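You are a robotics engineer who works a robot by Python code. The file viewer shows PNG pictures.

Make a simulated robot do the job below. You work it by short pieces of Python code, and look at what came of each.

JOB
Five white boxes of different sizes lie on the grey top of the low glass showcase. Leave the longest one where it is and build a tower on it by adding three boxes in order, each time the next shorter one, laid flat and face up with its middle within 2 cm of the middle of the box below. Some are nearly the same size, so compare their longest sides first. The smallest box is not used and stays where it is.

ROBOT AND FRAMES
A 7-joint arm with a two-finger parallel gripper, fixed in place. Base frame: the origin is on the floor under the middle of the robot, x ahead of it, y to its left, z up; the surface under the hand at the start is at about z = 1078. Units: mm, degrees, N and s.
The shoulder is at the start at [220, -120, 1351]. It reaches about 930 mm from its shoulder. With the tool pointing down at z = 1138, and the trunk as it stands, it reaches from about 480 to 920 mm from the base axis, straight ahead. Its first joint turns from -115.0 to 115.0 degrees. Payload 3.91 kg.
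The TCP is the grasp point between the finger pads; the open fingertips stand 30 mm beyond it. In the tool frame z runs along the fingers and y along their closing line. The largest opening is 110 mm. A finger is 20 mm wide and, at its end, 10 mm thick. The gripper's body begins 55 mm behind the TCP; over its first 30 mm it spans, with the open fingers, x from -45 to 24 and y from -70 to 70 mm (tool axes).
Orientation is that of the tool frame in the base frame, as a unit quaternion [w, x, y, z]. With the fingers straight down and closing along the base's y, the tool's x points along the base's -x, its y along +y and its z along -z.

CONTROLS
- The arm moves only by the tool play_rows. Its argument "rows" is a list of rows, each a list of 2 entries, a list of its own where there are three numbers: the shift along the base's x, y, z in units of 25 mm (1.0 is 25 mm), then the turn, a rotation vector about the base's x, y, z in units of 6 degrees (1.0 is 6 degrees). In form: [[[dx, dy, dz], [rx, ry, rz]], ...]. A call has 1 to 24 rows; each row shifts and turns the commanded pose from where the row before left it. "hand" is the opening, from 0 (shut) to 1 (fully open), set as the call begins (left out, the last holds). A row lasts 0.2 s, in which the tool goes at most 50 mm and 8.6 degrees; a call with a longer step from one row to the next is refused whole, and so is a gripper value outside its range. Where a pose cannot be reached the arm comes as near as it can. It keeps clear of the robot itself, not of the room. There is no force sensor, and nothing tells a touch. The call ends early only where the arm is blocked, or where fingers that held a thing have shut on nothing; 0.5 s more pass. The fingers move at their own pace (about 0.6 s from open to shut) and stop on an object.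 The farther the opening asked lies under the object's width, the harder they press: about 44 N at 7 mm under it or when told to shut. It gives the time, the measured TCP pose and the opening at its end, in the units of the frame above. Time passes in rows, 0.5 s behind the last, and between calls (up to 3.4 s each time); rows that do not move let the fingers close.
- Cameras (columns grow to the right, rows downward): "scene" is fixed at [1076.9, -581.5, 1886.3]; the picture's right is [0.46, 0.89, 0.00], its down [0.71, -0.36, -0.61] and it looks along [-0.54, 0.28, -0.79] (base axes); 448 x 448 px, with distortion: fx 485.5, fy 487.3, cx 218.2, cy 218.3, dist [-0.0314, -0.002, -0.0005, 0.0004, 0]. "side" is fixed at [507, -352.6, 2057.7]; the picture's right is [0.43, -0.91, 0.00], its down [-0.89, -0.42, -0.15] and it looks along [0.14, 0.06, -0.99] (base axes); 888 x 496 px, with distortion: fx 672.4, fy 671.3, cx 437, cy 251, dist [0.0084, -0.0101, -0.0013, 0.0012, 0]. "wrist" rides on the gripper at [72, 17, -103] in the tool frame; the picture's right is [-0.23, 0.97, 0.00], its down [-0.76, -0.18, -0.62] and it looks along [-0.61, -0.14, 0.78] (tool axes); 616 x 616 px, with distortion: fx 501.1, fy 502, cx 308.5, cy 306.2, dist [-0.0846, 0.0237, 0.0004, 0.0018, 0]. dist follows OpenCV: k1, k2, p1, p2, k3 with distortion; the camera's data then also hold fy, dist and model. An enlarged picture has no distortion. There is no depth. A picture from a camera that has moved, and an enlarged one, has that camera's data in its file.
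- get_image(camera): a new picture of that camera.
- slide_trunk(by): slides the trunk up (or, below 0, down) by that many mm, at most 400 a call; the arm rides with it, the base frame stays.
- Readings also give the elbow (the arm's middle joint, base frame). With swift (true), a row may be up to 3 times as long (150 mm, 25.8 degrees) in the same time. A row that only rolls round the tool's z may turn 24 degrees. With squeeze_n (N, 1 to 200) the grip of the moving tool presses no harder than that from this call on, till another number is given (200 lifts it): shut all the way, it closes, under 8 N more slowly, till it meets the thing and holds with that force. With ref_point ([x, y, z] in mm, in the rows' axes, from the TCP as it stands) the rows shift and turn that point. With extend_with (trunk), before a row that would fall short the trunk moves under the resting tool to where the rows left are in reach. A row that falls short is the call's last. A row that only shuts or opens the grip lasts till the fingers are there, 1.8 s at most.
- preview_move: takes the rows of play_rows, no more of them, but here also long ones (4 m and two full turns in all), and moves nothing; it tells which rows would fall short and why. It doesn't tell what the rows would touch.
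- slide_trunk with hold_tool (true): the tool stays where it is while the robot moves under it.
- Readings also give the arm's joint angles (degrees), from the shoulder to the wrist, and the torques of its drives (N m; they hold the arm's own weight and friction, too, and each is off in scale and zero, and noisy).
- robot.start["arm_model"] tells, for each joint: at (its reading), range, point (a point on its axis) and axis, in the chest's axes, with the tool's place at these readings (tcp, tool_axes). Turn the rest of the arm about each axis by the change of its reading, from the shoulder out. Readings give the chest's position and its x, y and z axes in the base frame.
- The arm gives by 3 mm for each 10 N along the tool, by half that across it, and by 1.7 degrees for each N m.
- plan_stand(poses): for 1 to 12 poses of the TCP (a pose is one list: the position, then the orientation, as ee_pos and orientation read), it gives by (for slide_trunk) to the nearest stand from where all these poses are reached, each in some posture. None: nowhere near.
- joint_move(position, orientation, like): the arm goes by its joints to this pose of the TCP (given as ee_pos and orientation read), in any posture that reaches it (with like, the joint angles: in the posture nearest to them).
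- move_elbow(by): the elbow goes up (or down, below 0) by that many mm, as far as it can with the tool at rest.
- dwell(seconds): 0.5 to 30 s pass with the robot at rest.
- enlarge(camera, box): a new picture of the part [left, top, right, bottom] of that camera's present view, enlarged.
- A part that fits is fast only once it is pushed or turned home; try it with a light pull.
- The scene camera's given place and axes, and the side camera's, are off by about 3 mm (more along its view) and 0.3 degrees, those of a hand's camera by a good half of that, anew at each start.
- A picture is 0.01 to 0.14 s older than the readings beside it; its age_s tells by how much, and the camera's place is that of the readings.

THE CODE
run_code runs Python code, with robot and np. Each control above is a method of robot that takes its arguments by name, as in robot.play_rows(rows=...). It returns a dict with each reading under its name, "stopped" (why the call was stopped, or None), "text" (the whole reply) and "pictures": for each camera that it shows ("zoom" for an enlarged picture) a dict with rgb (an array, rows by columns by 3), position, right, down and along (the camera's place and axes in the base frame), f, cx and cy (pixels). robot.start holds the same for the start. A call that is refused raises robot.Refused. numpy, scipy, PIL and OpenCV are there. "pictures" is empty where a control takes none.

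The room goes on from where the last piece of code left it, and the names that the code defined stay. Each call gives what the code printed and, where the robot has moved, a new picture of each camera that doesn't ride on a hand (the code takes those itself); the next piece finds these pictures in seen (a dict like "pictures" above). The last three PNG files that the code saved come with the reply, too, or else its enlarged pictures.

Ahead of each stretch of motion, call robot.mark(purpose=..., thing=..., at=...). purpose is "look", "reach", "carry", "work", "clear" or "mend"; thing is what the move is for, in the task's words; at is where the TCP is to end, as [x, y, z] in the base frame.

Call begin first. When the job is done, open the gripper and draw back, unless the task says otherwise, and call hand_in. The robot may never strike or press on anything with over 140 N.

Request:
begin()

```text
The code runs in /workdir/runs/start0.
time_s: 0.0
ee_pos: [476.4, -287.7, 1297.8]
orientation: [0.0, 0.0, 1.0, 0.0]
grip_width: 110.1
joint angles: [28.2, 2.1, -5.1, 136.3, 0.3, 41.7, -33.6]
joint torques: [0.07, -7.58, 0.37, -8.33, 0.04, 0.06, -0.1]
elbow: [262.8, -145.3, 1731.1]
trunk travel left (down, up): [-926.0, 64.0]
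chest position: [221.7, -0.5, 1350.7]
chest axes: [[1.0, 0.0, -0.0007], [0.0, 1.0, 0.0007], [0.0007, -0.0007, 1.0]]
at 0 s; pictures: scene, side
```

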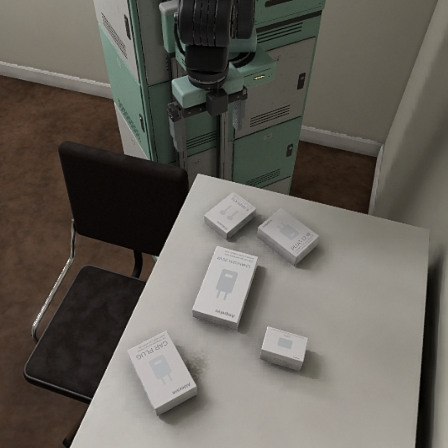

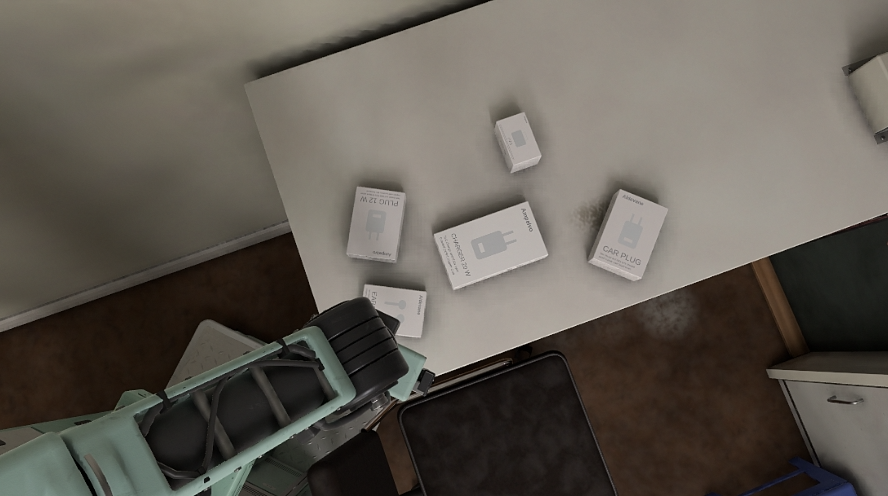

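```python
from PIL import Image
import cv2, json
print(robot.start.keys())
print(robot.start['text'])
print(robot.start['arm_model'])
for k,p in robot.start['pictures'].items():
    print(k,{a:b for a,b in p.items() if a!='rgb'})
r=robot.enlarge(camera='side',box=[320,160,570,350])
z=r['pictures']['zoom']; print({a:b for a,b in z.items() if a!='rgb'}, z['rgb'].shape)
Image.fromarray(z['rgb']).save('a.png')
r=robot.enlarge(camera='scene',box=[110,180,350,420])
z=r['pictures']['zoom']; print({a:b for a,b in z.items() if a!='rgb'}, z['rgb'].shape)
Image.fromarray(z['rgb']).save('b.png')
r=robot.get_image(camera='wrist')
w0=r['pictures']['wrist']; print({a:b for a,b in w0.items() if a!='rgb'})
Image.fromarray(w0['rgb']).save('c.png')
```

```text
dict_keys(['stopped', 'text', 'time_s', 'ee_pos', 'orientation', 'grip_width', 'joint angles', 'joint torques', 'elbow', 'trunk travel left (down, up)', 'chest position', 'chest axes', 'pictures', 'arm_model'])
time_s: 0.0
ee_pos: [476.4, -287.7, 1297.8]
orientation: [0.0, 0.0, 1.0, 0.0]
grip_width: 110.1
joint angles: [28.2, 2.1, -5.1, 136.3, 0.3, 41.7, -33.6]
joint torques: [0.07, -7.58, 0.37, -8.33, 0.04, 0.06, -0.1]
elbow: [262.8, -145.3, 1731.1]
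trunk travel left (down, up): [-926.0, 64.0]
chest position: [221.7, -0.5, 1350.7]
chest axes: [[1.0, 0.0, -0.0007], [0.0, 1.0, 0.0007], [0.0007, -0.0007, 1.0]]
{'at': [28.24, 2.08, -5.15, 136.26, 0.28, 41.67, -33.59], 'range': [[-112.0, 112.0], [-18.0, 155.0], [-147.0, 147.0], [2.0, 147.0], [-164.0, 164.0], [-115.0, 115.0], [-172.0, 172.0]], 'point': [[-0.8, -119.1, -99.6], [-0.9, -119.1, 0.4], [2.7, -121.0, 114.9], [42.8, -146.3, 380.5], [126.6, -201.7, 324.9], [254.1, -286.5, 153.2], [254.2, -286.5, 83.2]], 'axis': [[0.0007, -0.0007, -1.0], [0.4731, 0.881, -0.0003], [0.0314, -0.0165, 0.9994], [0.5502, 0.835, -0.0035], [0.5543, -0.3683, -0.7464], [0.5532, 0.833, -0.0002], [0.0006, -0.0007, -1.0]], 'slides': [False, False, False, False, False, False, False], 'tcp': [254.3, -286.6, -51.8], 'tool_axes': [[-1.0, 0.0, -0.0006], [0.0, 1.0, -0.0007], [0.0006, -0.0007, -1.0]]}
scene {'position': array([1076.9, -581.5, 1886.3]), 'right': array([0.457 , 0.8895, 0.    ]), 'down': array([ 0.7053, -0.3623, -0.6094]), 'along': array([-0.542 ,  0.2785, -0.7929]), 'f': 485.5, 'cx': 218.2, 'cy': 218.3, 'fy': 487.3, 'dist': array([-0.0314, -0.002 , -0.0005,  0.0004,  0.    ]), 'model': 'radial', 'age_s': 0.064}
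wrist {'position': array([ 403.6, -270.6, 1400.6]), 'right': array([ 2.285e-01,  9.735e-01, -1.000e-04]), 'down': array([ 0.7621, -0.1788,  0.6223]), 'along': array([ 0.6058, -0.1423, -0.7828]), 'f': 501.1, 'cx': 308.5, 'cy': 306.2, 'fy': 502.0, 'dist': array([-0.0846,  0.0237,  0.0004,  0.0018,  0.    ]), 'model': 'radial', 'age_s': 0.016}
side {'position': array([ 507. , -352.6, 2057.7]), 'right': array([ 0.4251, -0.9051,  0.    ]), 'down': array([-0.8948, -0.4203, -0.1506]), 'along': array([ 0.1363,  0.064 , -0.9886]), 'f': 672.4, 'cx': 437.0, 'cy': 251.0, 'fy': 671.3, 'dist': array([ 0.0084, -0.0101, -0.0013,  0.0012,  0.    ]), 'model': 'radial', 'age_s': 0.118}
{'position': array([ 507. , -352.6, 2057.7]), 'right': array([ 0.4251, -0.9051,  0.    ]), 'down': array([-0.8948, -0.4203, -0.1506]), 'along': array([ 0.1363,  0.064 , -0.9886]), 'f': 1760.5, 'cx': 423.2, 'cy': 238.3, 'age_s': 0.118} (498, 888, 3)
{'position': array([1076.9, -581.5, 1886.3]), 'right': array([0.457 , 0.8895, 0.    ]), 'down': array([ 0.7053, -0.3623, -0.6094]), 'along': array([-0.542 ,  0.2785, -0.7929]), 'f': 899.3, 'cx': 201.9, 'cy': 71.6, 'age_s': 0.064} (448, 448, 3)
{'position': array([ 403.6, -270.6, 1400.6]), 'right': array([ 2.285e-01,  9.735e-01, -1.000e-04]), 'down': array([ 0.7621, -0.1788,  0.6223]), 'along': array([ 0.6058, -0.1423, -0.7828]), 'f': 501.1, 'cx': 308.5, 'cy': 306.2, 'fy': 502.0, 'dist': array([-0.0846,  0.0237,  0.0004,  0.0018,  0.    ]), 'model': 'radial', 'age_s': 0.016}
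at 0 s; pictures: a.png, b.png, c.png
```

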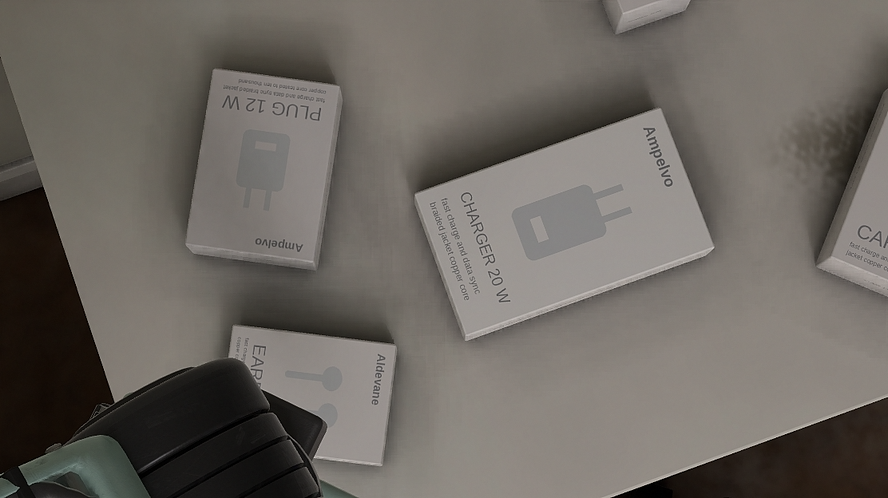

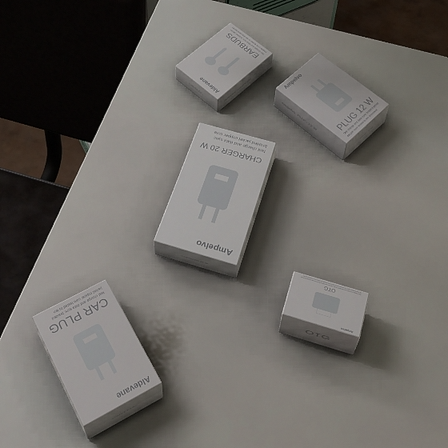

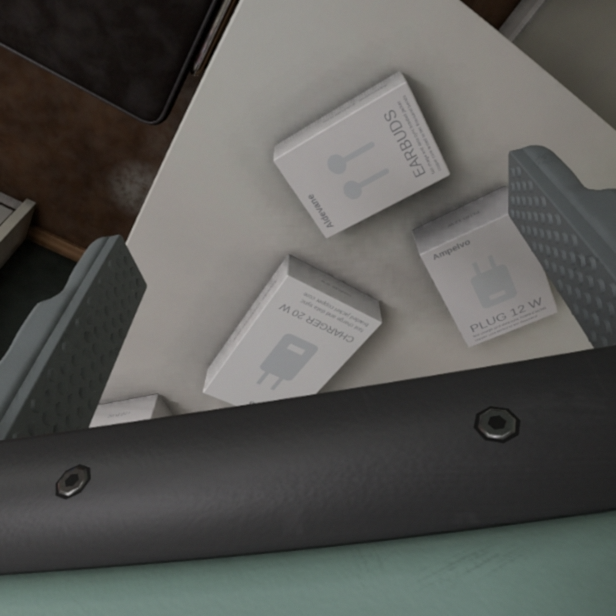

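```python
Z={}
def zoom(name,cam,box):
    z=robot.enlarge(camera=cam,box=box)['pictures']['zoom']; Z[name]=z; return z
def ray(p,u,v):
    if 'dist' in p and p['dist'] is not None:
        K=np.array([[p['f'],0,p['cx']],[0,p.get('fy',p['f']),p['cy']],[0,0,1]])
        x,y=cv2.undistortPoints(np.array([[[u,v]]],float),K,np.array(p['dist'],float))[0,0]
    else:
        x=(u-p['cx'])/p['f']; y=(v-p['cy'])/p.get('fy',p['f'])
    d=p['along']+x*p['right']+y*p['down']
    return np.array(p['position'],float), d/np.linalg.norm(d)
def proj(p,P):
    q=np.array(P,float)-p['position']
    x=q@p['right']/(q@p['along']); y=q@p['down']/(q@p['along'])
    if 'dist' in p and p['dist'] is not None:
        k1,k2,p1,p2,k3=p['dist']; r2=x*x+y*y; s=1+k1*r2+k2*r2**2+k3*r2**3
        x,y=x*s+2*p1*x*y+p2*(r2+2*x*x), y*s+p1*(r2+2*y*y)+2*p2*x*y
    return np.stack([p['cx']+p['f']*x,p['cy']+p.get('fy',p['f'])*y],-1)
def onz(p,u,v,z):
    o,d=ray(p,u,v); return o+d*(z-o[2])/d[2]
def tri(obs):
    A=np.zeros((3,3));b=np.zeros(3)
    R=[ray(*o) for o in obs]
    for o,d in R:
        M=np.eye(3)-np.outer(d,d);A+=M;b+=M@o
    P=np.linalg.solve(A,b)
    return P,[np.linalg.norm(np.cross(P-o,d)) for o,d in R]
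sc={'chg':(226,286),'car':(162,372),'plug':(288,236),'ear':(230,216),'otg':(285,348)}
sd={'chg':(491,245),'car':(627,235),'plug':(376,224),'ear':(394,310),'otg':(517,142)}
for n in sc:
    u,v=sc[n]; h=50 if n in('chg','car') else 40
    zoom(n+'_sc','scene',[u-h,v-h,u+h,v+h])
    u,v=sd[n]; h=56 if n in('chg','car') else 46
    zoom(n+'_sd','side',[u-int(h*1.79),v-h,u+int(h*1.79),v+h])
def pair(n):
    a=Z[n+'_sc']['rgb'];b=Z[n+'_sd']['rgb']
    print(a.shape,b.shape)
    im=np.zeros((max(a.shape[0],b.shape[0]),500+b.shape[1],3),np.uint8)
    im[:a.shape[0],:a.shape[1]]=a; im[:b.shape[0],500:]=b
    im=np.clip(im.astype(float)*1.5,0,255).astype(np.uint8)
    Image.fromarray(im).save(n+'.png')
for n in ['chg','car','plug']: pair(n)
```

```text
(448, 448, 3) (498, 888, 3)
(448, 448, 3) (498, 888, 3)
(448, 448, 3) (498, 888, 3)
at 0 s; pictures: chg.png, car.png, plug.png
```

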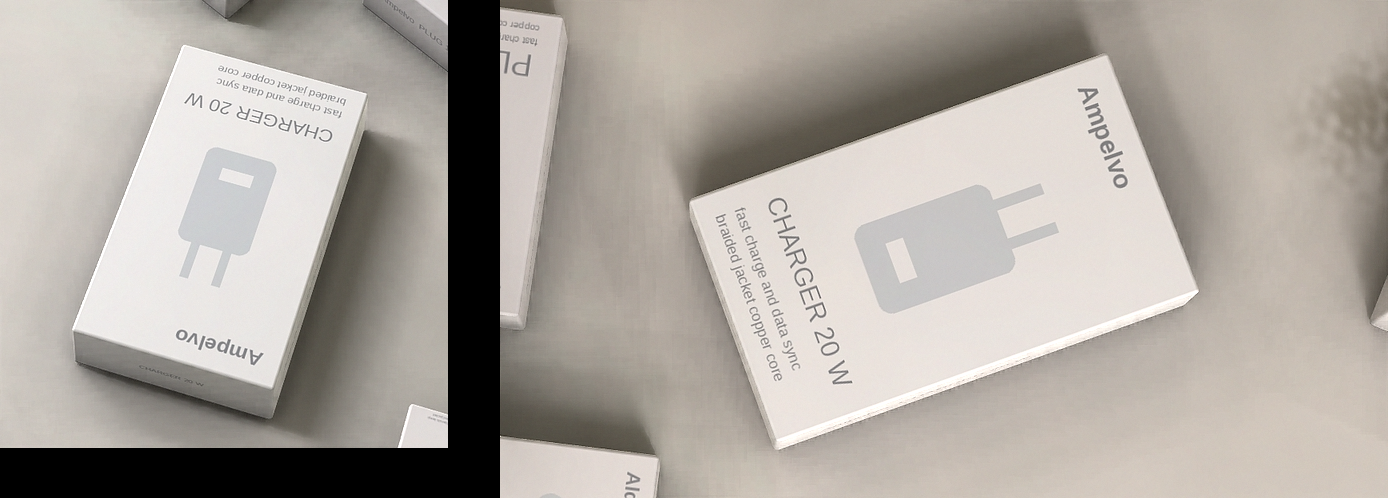

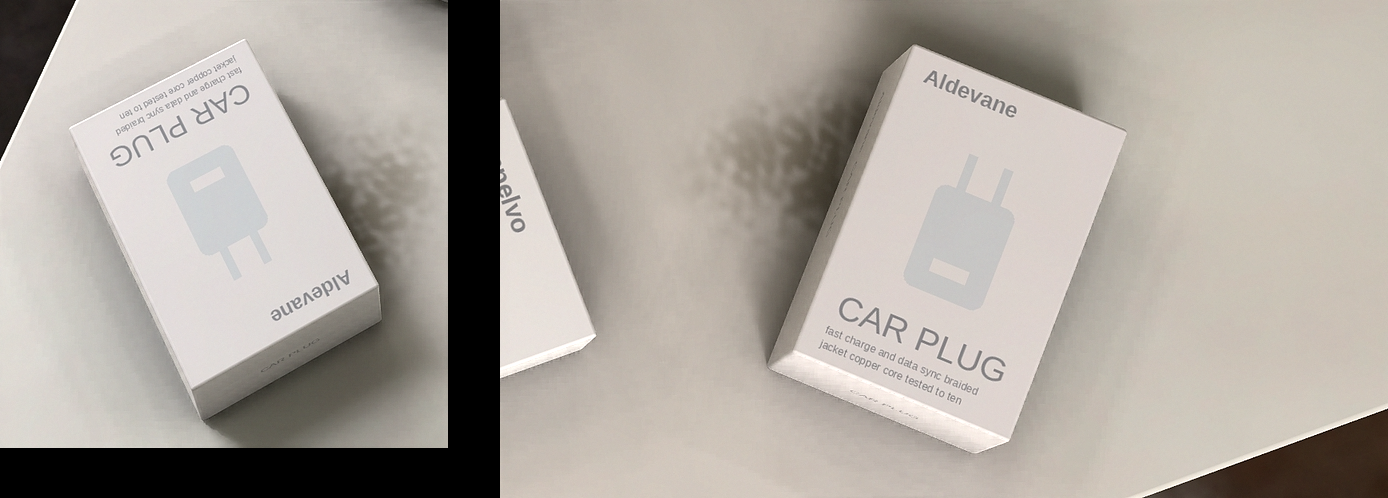

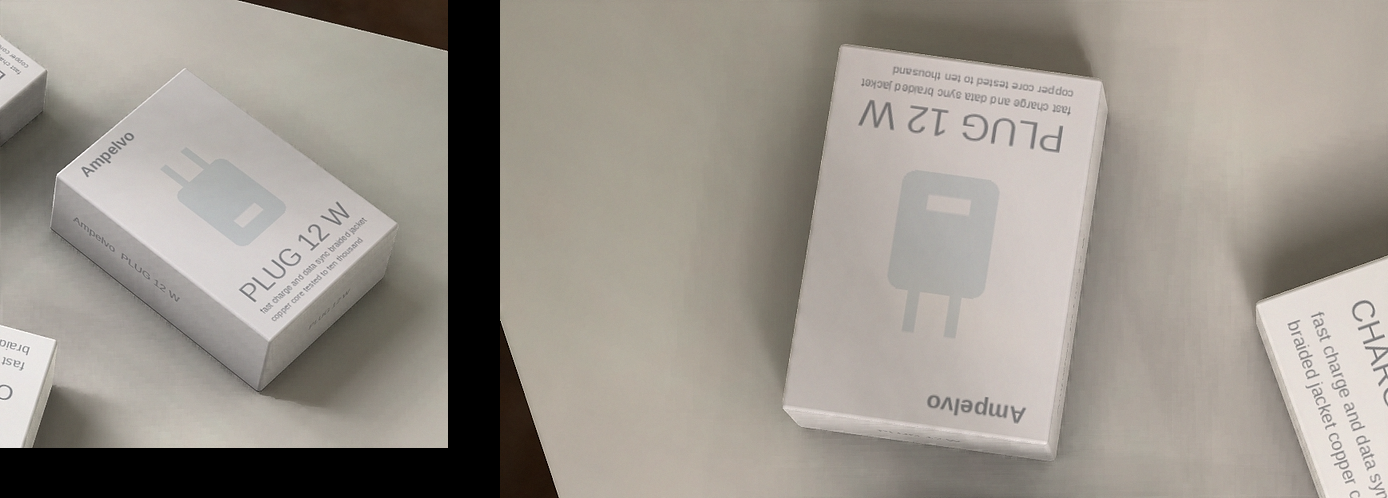

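```python
for n in ['ear','otg']: pair(n)
z=zoom('ear_w','wrist',[250,50,480,280]); Image.fromarray(np.clip(z['rgb']*1.5,0,255).astype(np.uint8)).save('c.png'); print(z['rgb'].shape)
```

```text
(448, 448, 3) (498, 888, 3)
(448, 448, 3) (498, 888, 3)
(616, 616, 3)
at 0 s; pictures: ear.png, otg.png, c.png
```

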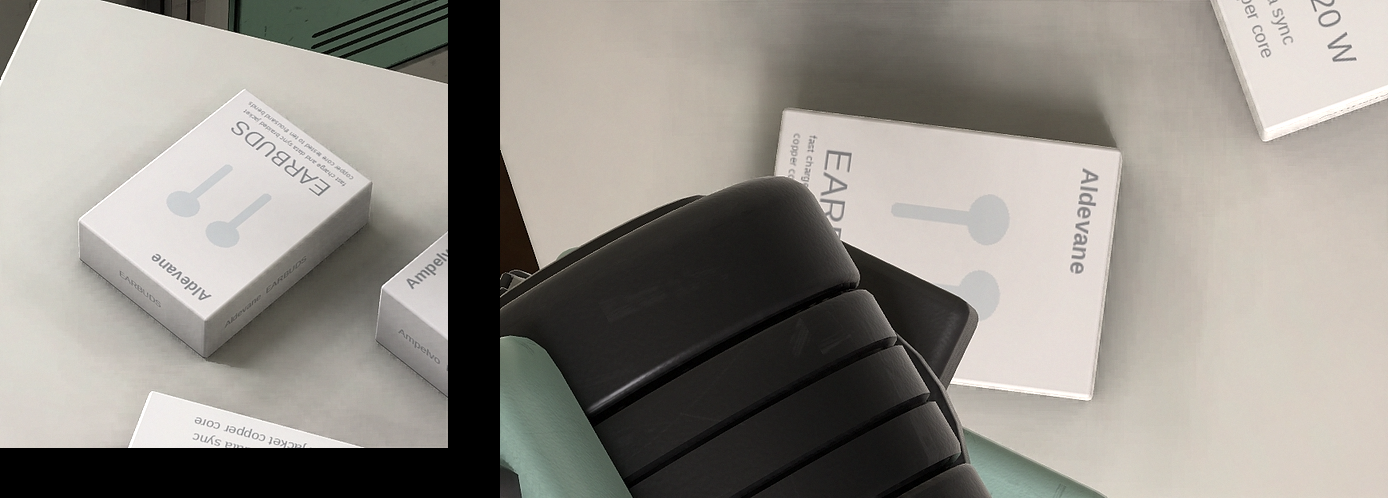

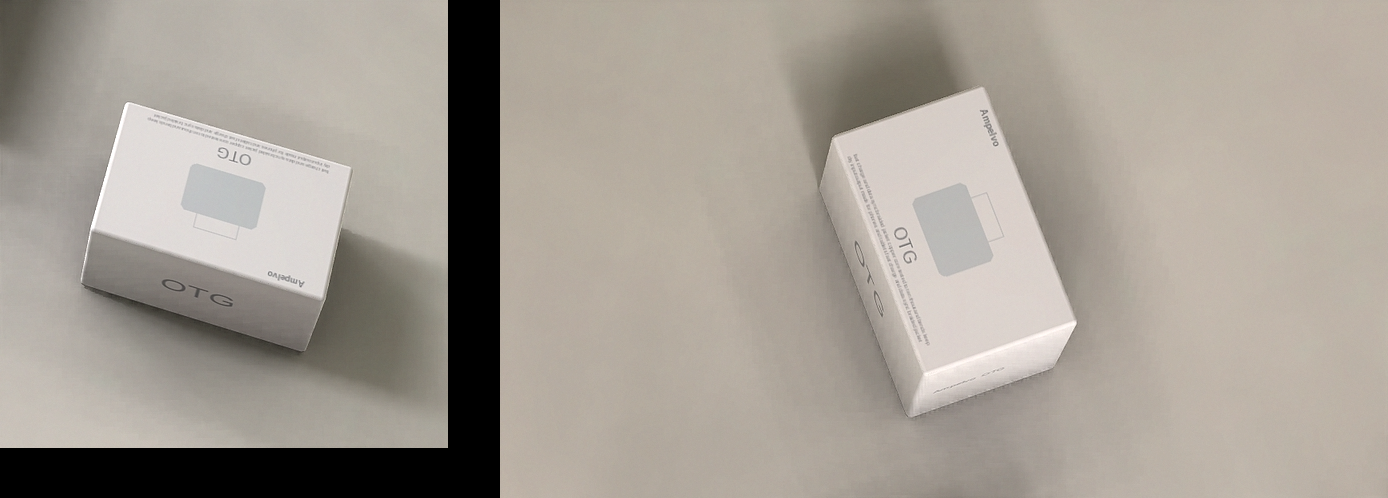

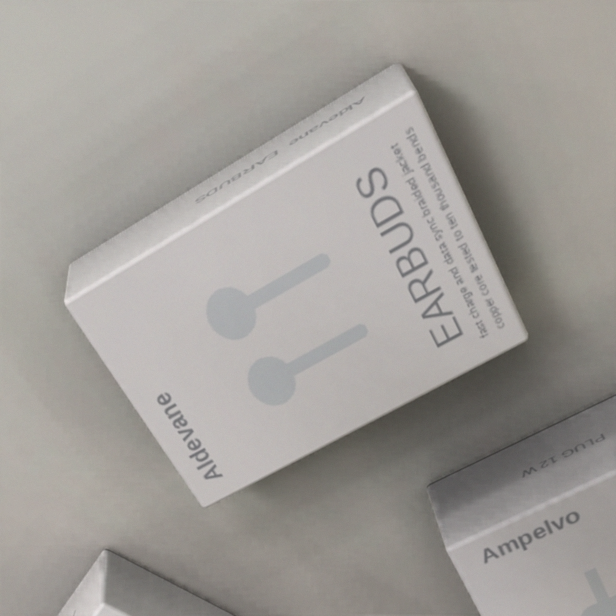

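```python
np.set_printoptions(precision=1,suppress=True)
C={'chg':([(274,388),(72,330),(183,44),(368,93)],[(1108,54),(1199,291),(775,441),(690,200)]),
'car':([(379,282),(192,389),(69,127),(246,39)],[(914,44),(1127,130),(1009,440),(796,351)]),
'plug':([(57,175),(184,68),(399,227),(268,341)],[(1048,444),(783,407),(840,44),(1102,79)]),
'ear':([(206,319),(78,220),(245,89),(372,182)],[(1121,150),(1091,399),None,(783,108)]),
'otg':([(324,298),(91,230),(126,101),(353,166)],[(984,85),(1077,322),(924,375),(833,137)])}
earw=[(203,506),(64,301),(415,90),(528,338)]
B={}
for n,(a,b) in C.items():
    P=[]
    for i in range(4):
        obs=[(Z[n+'_sc'],*a[i])]
        if b[i]: obs.append((Z[n+'_sd'],b[i][0]-500,b[i][1]))
        if n=='ear': obs.append((Z['ear_w'],*earw[i]))
        p,e=tri(obs);P.append(p);print(n,p,np.array(e))
    P=np.array(P);B[n]=P
    d=(P[0]+P[1]-P[2]-P[3])/2
    d2=(P[1]+P[2]-P[0]-P[3])/2
    print(' centre',P.mean(0),'sides',np.linalg.norm(P-np.roll(P,-1,0),axis=1),'yaw',np.degrees(np.arctan2(d[1],d[0])),np.degrees(np.arctan2(d2[1],d2[0]))+90)
# bottom corners
def bottom(n,i,cam,uv):
    o,d=ray(Z[cam],*uv); P=B[n][i]
    t=((P[:2]-o[:2])@d[:2])/(d[:2]@d[:2]); q=o+t*d; print(n,i,cam,'bottom z',q[2].round(1),'h',(P[2]-q[2]).round(1),'off',np.linalg.norm(q[:2]-P[:2]).round(1))
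bottom('chg',0,'chg_sc',(272,419));bottom('chg',1,'chg_sc',(75,361))
bottom('car',0,'car_sc',(381,319));bottom('car',1,'car_sc',(203,421))
bottom('plug',0,'plug_sc',(51,229));bottom('plug',3,'plug_sc',(260,391))
bottom('ear',0,'ear_sc',(206,358));bottom('ear',1,'ear_sc',(80,259));bottom('ear',2,'ear_w',(401,63));bottom('ear',1,'ear_w',(69,265))
bottom('otg',0,'otg_sc',(305,352));bottom('otg',1,'otg_sc',(81,284))
```

```text
chg [ 760.9 -380.3 1101.8] [1.3 1.3]
chg [ 701.9 -439.3 1100.8] [1.7 1.7]
chg [ 599.1 -336.2 1100. ] [2.4 2.4]
chg [ 658.6 -277.7 1101.1] [2. 2.]
 centre [ 680.1 -358.4 1100.9] sides [ 83.5 145.6  83.5 144.9] yaw -45.08298491582704 -45.23417984199028
car [ 830.8 -492.5 1113. ] [1.1 1.1]
car [ 834.2 -566.3 1111.7] [1.3 1.3]
car [ 724.9 -570.6 1111.4] [1.3 1.3]
car [ 722.5 -497.6 1111.2] [1. 1.]
 centre [ 778.1 -531.7 1111.8] sides [ 73.9 109.4  73.  108.5] yaw 2.467668313123058 2.264849169644023
plug [ 600.2 -244.3 1105.2] [2. 2.]
plug [ 579.  -177.  1104.9] [2.7 2.7]
plug [ 674.3 -146.6 1103.3] [2.6 2.6]
plug [ 695.  -215.2 1106. ] [2.6 2.6]
 centre [ 637.1 -195.8 1104.8] sides [ 70.5 100.   71.7  99.2] yaw -162.63246167153508 197.17113311850824
ear [ 579.7 -302.7 1098.1] [3.6 0.4 3.3]
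ear [ 517.3 -323.4 1095.9] [3.2 0.4 2.9]
ear [ 488.8 -237.  1095.7] [4.4 4.4]
ear [ 551.5 -216.7 1097.7] [5.  0.4 4.6]
 centre [ 534.3 -270.  1096.8] sides [65.8 91.1 66.  90.5] yaw -71.76831673973454 -71.84683125842517
otg [ 876.6 -320.9 1117.1] [1.5 1.5]
otg [ 827.1 -370.6 1115.9] [1.7 1.7]
otg [ 796.2 -339.8 1115.7] [2. 2.]
otg [ 846.  -290.1 1116.6] [1.7 1.7]
 centre [ 836.5 -330.3 1116.3] sides [70.1 43.6 70.3 43.4] yaw -45.06811058991938 -44.98332609985161
chg 0 chg_sc bottom z 1072.9 h 28.9 off 1.2
chg 1 chg_sc bottom z 1073.3 h 27.5 off 1.6
car 0 car_sc bottom z 1072.3 h 40.6 off 1.8
car 1 car_sc bottom z 1074.1 h 37.6 off 1.3
plug 0 plug_sc bottom z 1070.9 h 34.2 off 2.0
plug 3 plug_sc bottom z 1072.6 h 33.5 off 1.2
ear 0 ear_sc bottom z 1072.4 h 25.7 off 3.2
ear 1 ear_sc bottom z 1071.8 h 24.1 off 3.0
ear 2 ear_w bottom z 1083.3 h 12.4 off 3.6
ear 1 ear_w bottom z 1073.0 h 22.9 off 2.9
otg 0 otg_sc bottom z 1071.4 h 45.6 off 1.1
otg 1 otg_sc bottom z 1072.0 h 43.8 off 1.7
at 0 s; pictures: none, as the robot has not moved
```

```python
z=zoom('chg_w','wrist',[190,230,400,440]); Image.fromarray(np.clip(z['rgb']*1.5,0,255).astype(np.uint8)).save('a.png')
z=zoom('plug_w','wrist',[390,170,590,370]); Image.fromarray(np.clip(z['rgb']*1.5,0,255).astype(np.uint8)).save('b.png')
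z=zoom('car_w','wrist',[70,350,190,470]); Image.fromarray(np.clip(z['rgb']*1.5,0,255).astype(np.uint8)).save('c.png')
```

```text
at 0 s; pictures: a.png, b.png, c.png
```

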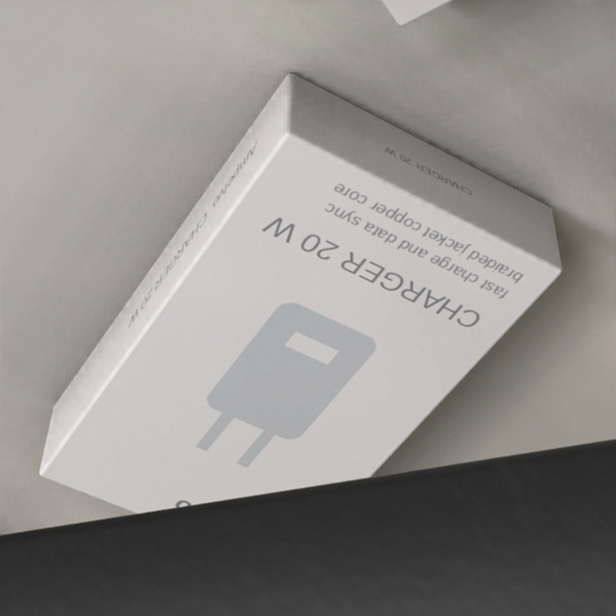

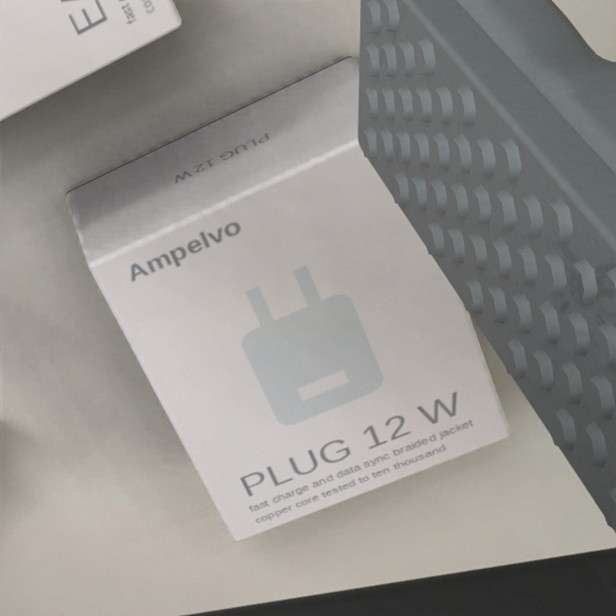

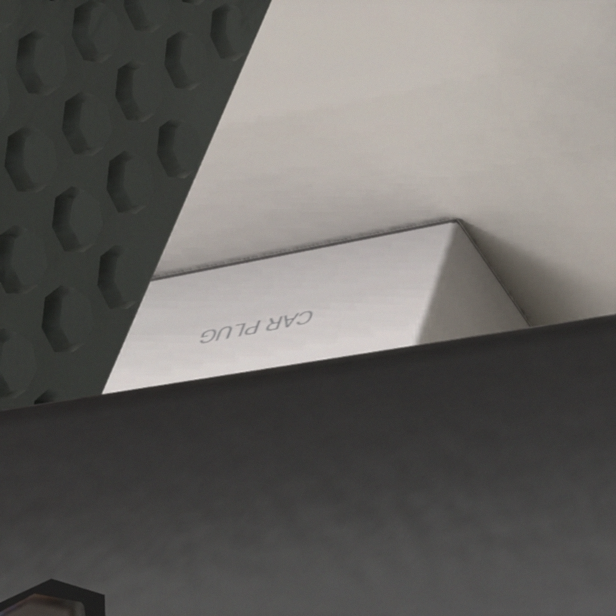

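```python
from scipy.optimize import least_squares
from scipy.spatial.transform import Rotation as Ro
O=[]
for n,(a,b) in C.items():
    for i in range(4):
        O.append((n,i,1,n+'_sc',a[i]))
        if b[i]: O.append((n,i,1,n+'_sd',(b[i][0]-500,b[i][1])))
for i in range(4): O.append(('ear',i,1,'ear_w',earw[i]))
O+=[('chg',0,0,'chg_sc',(272,419)),('chg',1,0,'chg_sc',(75,361)),('car',0,0,'car_sc',(381,319)),('car',1,0,'car_sc',(203,421)),
('plug',0,0,'plug_sc',(51,229)),('plug',3,0,'plug_sc',(260,391)),('ear',0,0,'ear_sc',(206,358)),('ear',1,0,'ear_sc',(80,259)),('ear',2,0,'ear_w',(401,63)),('ear',1,0,'ear_w',(69,265)),
('otg',0,0,'otg_sc',(305,352)),('otg',1,0,'otg_sc',(81,284)),
('chg',1,1,'chg_w',(39,474)),('chg',2,1,'chg_w',(289,133)),('chg',3,1,'chg_w',(562,269)),('chg',2,0,'chg_w',(291,71)),('chg',3,0,'chg_w',(552,207)),('chg',1,0,'chg_w',(54,407)),
('plug',0,1,'plug_w',(88,265)),('plug',0,0,'plug_w',(65,194)),('plug',2,1,'plug_w',(510,435)),('plug',3,1,'plug_w',(237,542)),('plug',1,0,'plug_w',(354,56)),('car',3,0,'car_w',(457,220)),
('car',3,0,'car_sd',(268,366)),('car',2,0,'car_sd',(476,454)),('otg',2,0,'otg_sd',(409,417)),('otg',1,0,'otg_sd',(554,368)),('plug',0,0,'plug_sd',(556,460))]
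names=list(C)
def corner(b,i,top,z0):
    x,y,yaw,L,W,H=b; a=np.radians(yaw); u=np.array([np.cos(a),np.sin(a)]); l=np.array([-u[1],u[0]])
    s,t=[(1,1),(1,-1),(-1,-1),(-1,1)][i]
    return np.r_[np.array([x,y])+s*u*L/2+t*l*W/2,z0+top*H]
def corr(p,c):
    q=dict(p); M=np.array([p['right'],p['down'],p['along']]).T
    R=M@Ro.from_rotvec(np.radians(c[3:])).as_matrix()
    q['position']=p['position']+M@c[:3]; q['right'],q['down'],q['along']=R.T; return q
ci={'sc':0,'sd':1,'w':2}
def res(x):
    z0=x[0]; cs=x[1:19].reshape(3,6); bs=dict(zip(names,x[19:].reshape(5,6)))
    r=[]
    for n,i,top,cam,uv in O:
        k=cam.split('_')[1]
        p=corr(Z[cam],cs[ci[k]]); r+=list((proj(p,corner(bs[n],i,top,z0))-uv)/(2.0 if k=='w' else 1.2))
    r+=list(cs[0]/[2,2,4,.2,.2,.2])+list(cs[1]/[2,2,4,.2,.2,.2])+list(cs[2]/[1.2,1.2,2,.13,.13,.13])+[(z0-1078)/5]
    return np.array(r)
x0=np.r_[1075,np.zeros(18),680,-358,-45,145,83,28,778,-531,2,109,73,39,637,-196,-163,100,71,33,534,-270,-72,91,66,25,836,-330,-45,43,70,45]
s=least_squares(res,x0); x=s.x
sig=np.sqrt(np.diag(np.linalg.inv(s.jac.T@s.jac)))
np.set_printoptions(precision=2,suppress=True)
print(x[0],sig[0]); CS=x[1:19].reshape(3,6); print(CS); BX=dict(zip(names,x[19:].reshape(5,6))); Z0=x[0]
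for n in names: print(n,BX[n])
print(sig[19:].reshape(5,6)); print(np.sqrt((s.fun**2).mean()),abs(s.fun).max())
```

```text
1080.4750143377707 2.0124670632345345
[[ 1.17 -2.1  -2.79  0.27  0.24  0.04]
 [-1.4   0.38 -2.    0.05 -0.04 -0.05]
 [-0.81  0.01  3.42  0.03 -0.06 -0.02]]
chg [ 679.33 -354.58  -45.15  144.71   83.2    27.47]
car [ 776.84 -527.59    2.29  108.79   73.18   37.68]
plug [ 636.65 -192.46 -162.68   99.22   70.6    31.95]
ear [ 533.54 -268.    -71.84   89.6    65.13   23.52]
otg [ 835.23 -326.77  -45.08   43.37   70.27   41.82]
[[1.43 1.17 0.13 0.58 0.39 0.41]
 [1.63 1.42 0.15 0.47 0.35 0.63]
 [1.4  1.25 0.14 0.42 0.34 0.4 ]
 [1.3  1.17 0.15 0.41 0.33 0.43]
 [1.75 1.22 0.18 0.26 0.33 0.52]]
0.6654474173490839 2.409412535720321
at 0 s; pictures: none, as the robot has not moved
```

```python
def quat(psi):
    q=(Ro.from_euler('z',psi,degrees=True)*Ro.from_quat([0,1,0,0])).as_quat(); return [q[3],q[0],q[1],q[2]]
def yaw_of(q):
    R=Ro.from_quat([q[1],q[2],q[3],q[0]]).as_matrix(); return np.degrees(np.arctan2(-R[1,0],-R[0,0]))
def bez(ctrl,t):
    P=[np.array(c,float)[None]*np.ones((len(t),1)) for c in ctrl]
    while len(P)>1: P=[P[i]*(1-t[:,None])+P[i+1]*t[:,None] for i in range(len(P)-1)]
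    return P[0]
def prof(n,ramp=3):
    v=np.array([min(1,(i+.6)/ramp,(n-i-.4)/ramp) for i in range(n)]); return np.r_[0,np.cumsum(v)]/v.sum()
def mkrows(ctrl,n,ramp=3):
    # ctrl: x,y,z,yaw control points of one curve
    P=bez(ctrl,np.linspace(0,1,600)); d=np.diff(P,axis=0)
    s=np.r_[0,np.cumsum(np.sqrt((d[:,:3]**2).sum(1)+(d[:,3]*4)**2))]; s/=s[-1]
    Q=np.array([np.interp(prof(n,ramp),s,P[:,k]) for k in range(4)]).T
    D=np.diff(Q,axis=0)
    print('max step',np.linalg.norm(D[:,:3],axis=1).max().round(1),abs(D[:,3]).max().round(1))
    return [[(e[:3]/25).tolist(),[0,0,float(e[3]/6)]] for e in D],Q
cur=np.array([476.4,-287.7,1297.8,0.0])
car=BX['car'];chg=BX['chg'];plug=BX['plug'];ear=BX['ear']
print(robot.plan_stand(poses=[[car[0],car[1],1119]+quat(2.3),[chg[0],chg[1],1146]+quat(-45),[plug[0],plug[1],1118]+quat(17.3),[ear[0],ear[1],1116]+quat(-71.8),[chg[0],chg[1],1290]+quat(-45),[ear[0],ear[1],1230]+quat(-71.8)])['text'])
tgt=np.array([car[0],car[1],1180,2.3])
rows,Q=mkrows([cur,[car[0]-30,car[1]+24,1285,2.3],tgt],14)
print(Q)
print(robot.preview_move(rows=rows+[[[0,0,-61/25],[0,0,0]]])['text'])
```

```text
by: None
max step 37.4 0.2
[[ 476.4  -287.7  1297.8     0.  ]
 [ 482.24 -292.36 1297.51    0.05]
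 [ 497.8  -304.78 1296.62    0.18]
 [ 523.07 -324.95 1294.75    0.39]
 [ 552.18 -348.2  1291.88    0.64]
 [ 581.24 -371.39 1288.08    0.88]
 [ 610.19 -394.51 1283.18    1.12]
 [ 638.97 -417.49 1276.88    1.35]
 [ 667.49 -440.25 1268.8     1.58]
 [ 695.52 -462.63 1258.34    1.79]
 [ 722.64 -484.29 1244.53    1.99]
 [ 747.85 -504.43 1225.78    2.16]
 [ 766.28 -519.15 1203.71    2.27]
 [ 774.58 -525.78 1186.89    2.3 ]
 [ 776.84 -527.59 1180.      2.3 ]]
every row is in reach
at 0 s; pictures: scene, side
```

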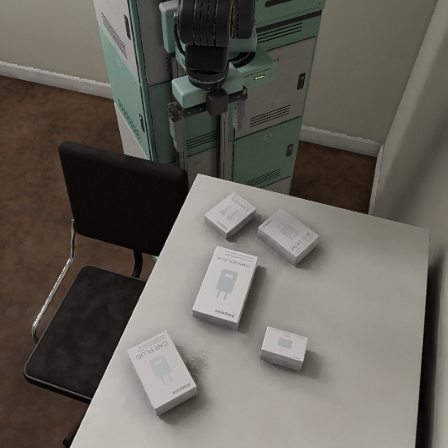

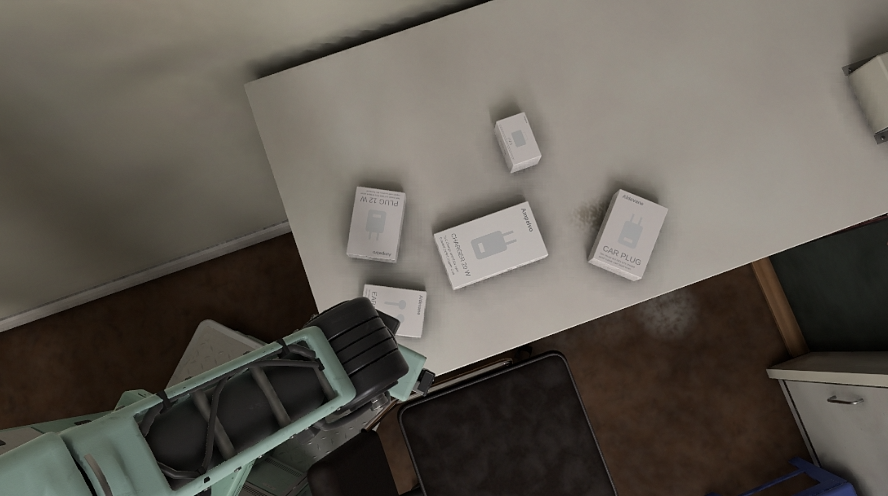

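```python
for p in [[car[0],car[1],1119,2.3],[chg[0],chg[1],1146,-45],[plug[0],plug[1],1118,17.3],[ear[0],ear[1],1116,-71.8],[chg[0],chg[1],1290,-45],[ear[0],ear[1],1230,-71.8]]:
    print(np.array(p),robot.plan_stand(poses=[[float(a) for a in p[:3]+quat(p[3])]])['text'])
    d=np.array(p)-cur
    print('   ',robot.preview_move(rows=[[(d[:3]/25).tolist(),[0,0,d[3]/6]]])['text'])
```

```text
[ 776.84 -527.59 1119.      2.3 ] by: None
    every row is in reach
[ 679.33 -354.58 1146.    -45.  ] by: 0.0
    every row is in reach
[ 636.65 -192.46 1118.     17.3 ] by: 0.0
    every row is in reach
[ 533.54 -268.   1116.    -71.8 ] by: 0.0
    every row is in reach
[ 679.33 -354.58 1290.    -45.  ] by: 0.0
    every row is in reach
[ 533.54 -268.   1230.    -71.8 ] by: 0.0
    every row is in reach
at 0 s; pictures: scene, side
```

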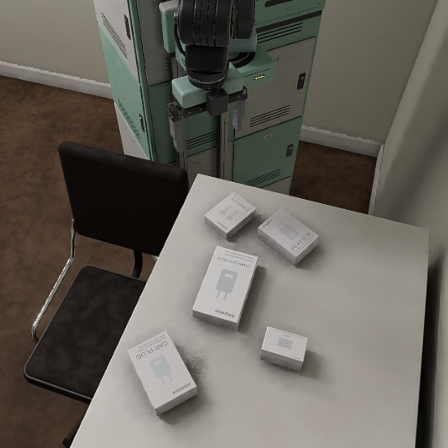

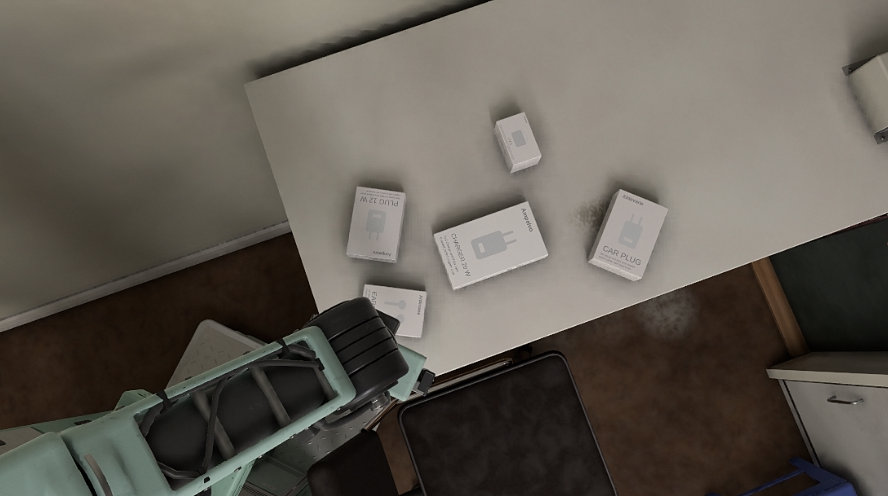

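```python
def draw(p,boxes,k,fn,gain=1.4):
    q=corr(p,CS[ci[k]]); im=np.clip(p['rgb']*gain,0,255).astype(np.uint8).copy()
    for b,z in boxes:
        for top in (0,1):
            for i in range(4):
                u=proj(q,corner(b,i,top,z))
                if abs(u).max()<3000: cv2.circle(im,(int(round(u[0])),int(round(u[1]))),2,(255,0,0) if top else (0,0,255),-1)
    Image.fromarray(im).save(fn)
robot.mark(purpose='reach',thing='second longest box (CAR PLUG)',at=[float(car[0]),float(car[1]),1119.])
r=robot.play_rows(rows=rows,hand=1.0); print(r['text']); cur=tgt.copy()
w=robot.get_image(camera='wrist')['pictures']['wrist']; Z['car1_w']=w
draw(w,[(BX[n],Z0) for n in names],'w','a.png')
```

```text
time_s: 3.9
ee_pos: [775.3, -528.0, 1181.7]
orientation: [0.001, -0.021, 1.0, 0.0]
grip_width: 110.1
joint angles: [34.7, 64.1, -4.1, 48.5, 4.1, 67.4, -40.4]
joint torques: [0.39, -23.21, -0.01, -10.17, 0.0, -0.03, -0.16]
elbow: [514.5, -327.7, 1487.6]
joints allow a turn about the tool's z of: [230.0, -150.0]
trunk travel left (down, up): [-926.0, 64.0]
chest position: [221.2, -1.9, 1350.3]
chest axes: [[1.0, 0.0, -0.0011], [0.0, 1.0, 0.0011], [0.0011, -0.0011, 1.0]]
at 4 s; pictures: scene, side, a.png
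```

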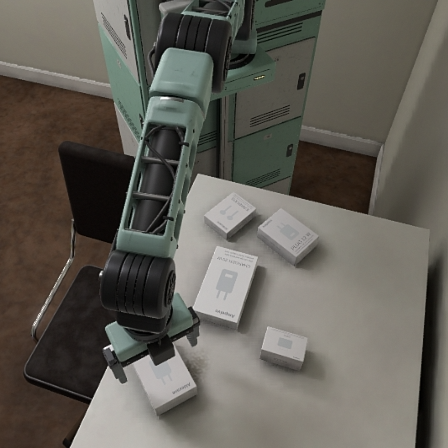

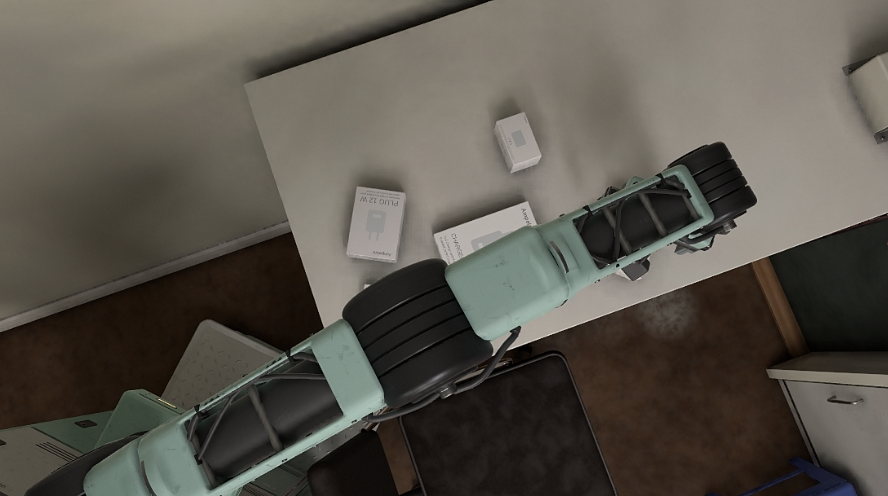

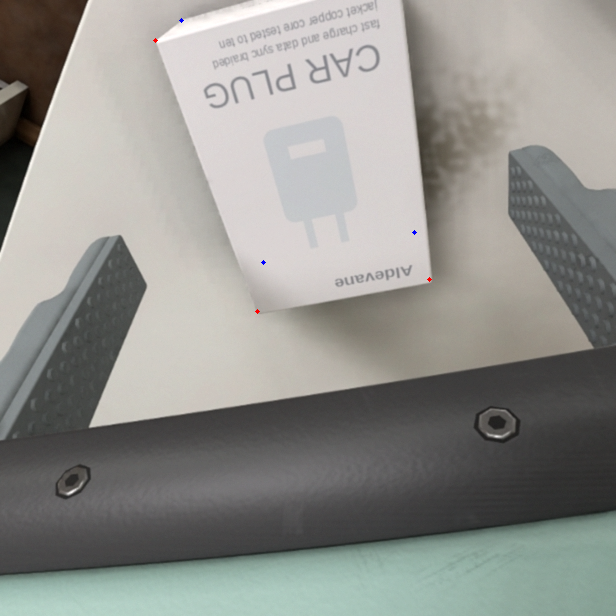

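```python
ZERO=[[0,0,0],[0,0,0]]
tgt=np.array([car[0],car[1],1119,2.3])
rows,Q=mkrows([cur,tgt],5,2)
r=robot.play_rows(rows=rows); print(r['text']); cur=tgt.copy()
if r['stopped'] is None and np.linalg.norm(np.array(r['ee_pos'])-tgt[:3])<5:
    r=robot.play_rows(rows=[ZERO],hand=0,squeeze_n=20); print(r['text'])
G=r
w=robot.get_image(camera='wrist')['pictures']['wrist']; Z['car2_w']=w
draw(w,[(BX[n],Z0) for n in names],'w','a.png')
z=zoom('t','scene',[90,300,230,440]); draw(z,[(car,Z0)],'sc','b.png')
```

```text
max step 19.1 0.0
time_s: 5.3
ee_pos: [777.0, -527.5, 1120.1]
orientation: [0.0, -0.021, 1.0, 0.001]
grip_width: 110.1
joint angles: [34.8, 69.3, -3.8, 48.6, 4.1, 62.2, -40.4]
joint torques: [0.04, -23.97, 0.0, -10.1, 0.01, -0.05, -0.13]
elbow: [521.8, -332.3, 1448.9]
joints allow a turn about the tool's z of: [230.0, -150.0]
trunk travel left (down, up): [-926.0, 64.0]
chest position: [221.3, -1.9, 1350.3]
chest axes: [[1.0, 0.0, -0.0012], [0.0, 1.0, 0.0011], [0.0012, -0.0011, 1.0]]
time_s: 8.0
ee_pos: [777.2, -527.5, 1120.7]
orientation: [-0.001, -0.021, 1.0, 0.002]
grip_width: 72.4
joint angles: [34.8, 69.6, -3.8, 47.9, 4.1, 62.8, -40.4]
joint torques: [1.16, -23.18, -0.32, -9.89, -0.14, -0.12, -0.15]
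elbow: [523.0, -333.6, 1448.9]
joints allow a turn about the tool's z of: [230.0, -150.0]
trunk travel left (down, up): [-926.0, 64.0]
chest position: [221.2, -1.8, 1350.4]
chest axes: [[1.0, 0.0, -0.0011], [0.0, 1.0, 0.0011], [0.0011, -0.0011, 1.0]]
at 8 s; pictures: scene, side, a.png, b.png
```

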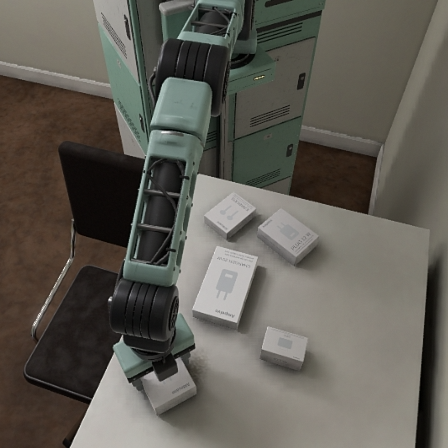

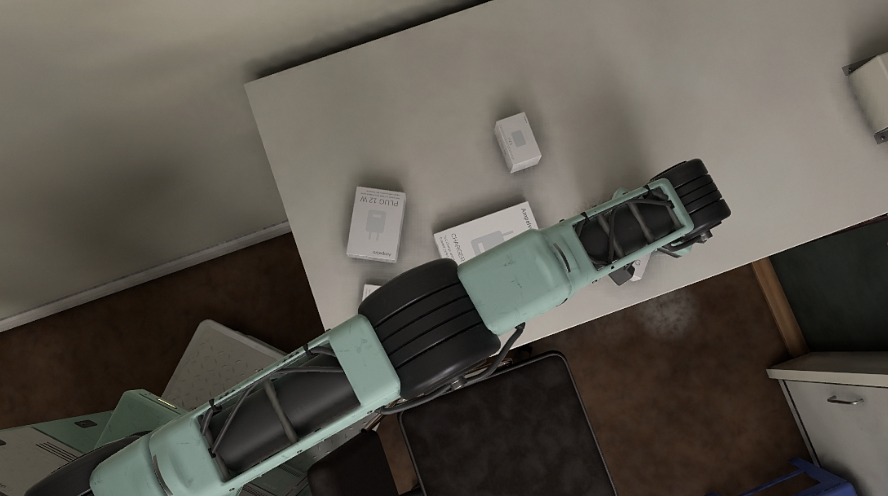

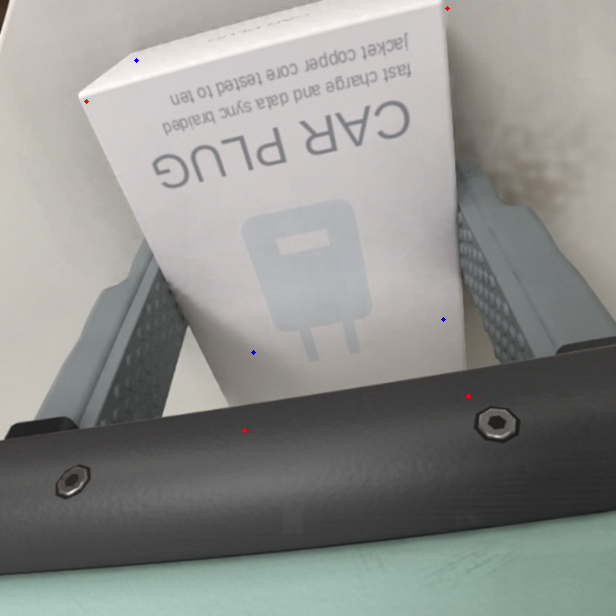

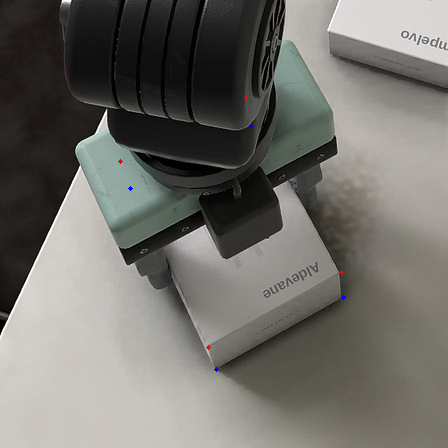

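```python
def arc(a,b,ha,hb):
    a=np.array(a,float);b=np.array(b,float)
    up=np.array([0,0,1.,0])
    return [a,a+up*(ha-a[2])*.6,a+up*(ha-a[2]),b+up*(hb-b[2]),b+up*(hb-b[2])*.6,b]
tgt=np.array([chg[0],chg[1],1119+chg[5]+0.3,chg[2]])
rows,Q=mkrows(arc(cur,tgt,1225,1225),17,4); print(Q)
pv=robot.preview_move(rows=rows)['text']; print(pv)
if 'every row is in reach' in pv:
    robot.mark(purpose='carry',thing='second longest box (CAR PLUG)',at=tgt[:3].tolist())
    r=robot.play_rows(rows=rows); print(r['text']); cur=tgt.copy()
    carN=np.r_[chg[:3],car[3:]]
    w=robot.get_image(camera='wrist')['pictures']['wrist']; Z['car3_w']=w
    draw(w,[(chg,Z0),(carN,Z0+chg[5])],'w','a.png')
    z=zoom('t','scene',[166,220,286,340]); draw(z,[(chg,Z0),(carN,Z0+chg[5])],'sc','b.png')
```

```text
max step 22.6 4.7
[[ 776.84 -527.59 1119.      2.3 ]
 [ 776.84 -527.59 1123.05    2.3 ]
 [ 776.74 -527.41 1133.84    2.25]
 [ 775.75 -525.66 1151.13    1.77]
 [ 771.45 -518.03 1171.92   -0.32]
 [ 763.65 -504.19 1187.38   -4.12]
 [ 754.7  -488.3  1196.89   -8.47]
 [ 745.35 -471.73 1202.83  -13.02]
 [ 735.85 -454.87 1206.32  -17.64]
 [ 726.29 -437.9  1207.88  -22.3 ]
 [ 716.71 -420.9  1207.67  -26.96]
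 [ 707.16 -403.95 1205.53  -31.61]
 [ 697.72 -387.21 1200.93  -36.2 ]
 [ 688.66 -371.12 1192.33  -40.61]
 [ 681.87 -359.08 1177.72  -43.91]
 [ 679.59 -355.04 1161.59  -45.02]
 [ 679.34 -354.59 1150.82  -45.14]
 [ 679.33 -354.58 1146.77  -45.15]]
every row is in reach
time_s: 11.6
ee_pos: [678.0, -353.8, 1148.2]
orientation: [-0.001, 0.382, 0.924, 0.002]
grip_width: 72.4
joint angles: [17.6, 42.9, -13.0, 102.2, 15.2, 36.5, 5.5]
joint torques: [0.29, -17.78, -0.82, -6.78, 0.06, -0.1, -0.16]
elbow: [492.5, -213.8, 1604.4]
joints allow a turn about the tool's z of: [200.0, -240.0]
trunk travel left (down, up): [-926.0, 64.0]
chest position: [221.1, -1.5, 1350.4]
chest axes: [[1.0, 0.0, -0.001], [0.0, 1.0, 0.0008], [0.001, -0.0008, 1.0]]
at 12 s; pictures: scene, side, a.png, b.png
```

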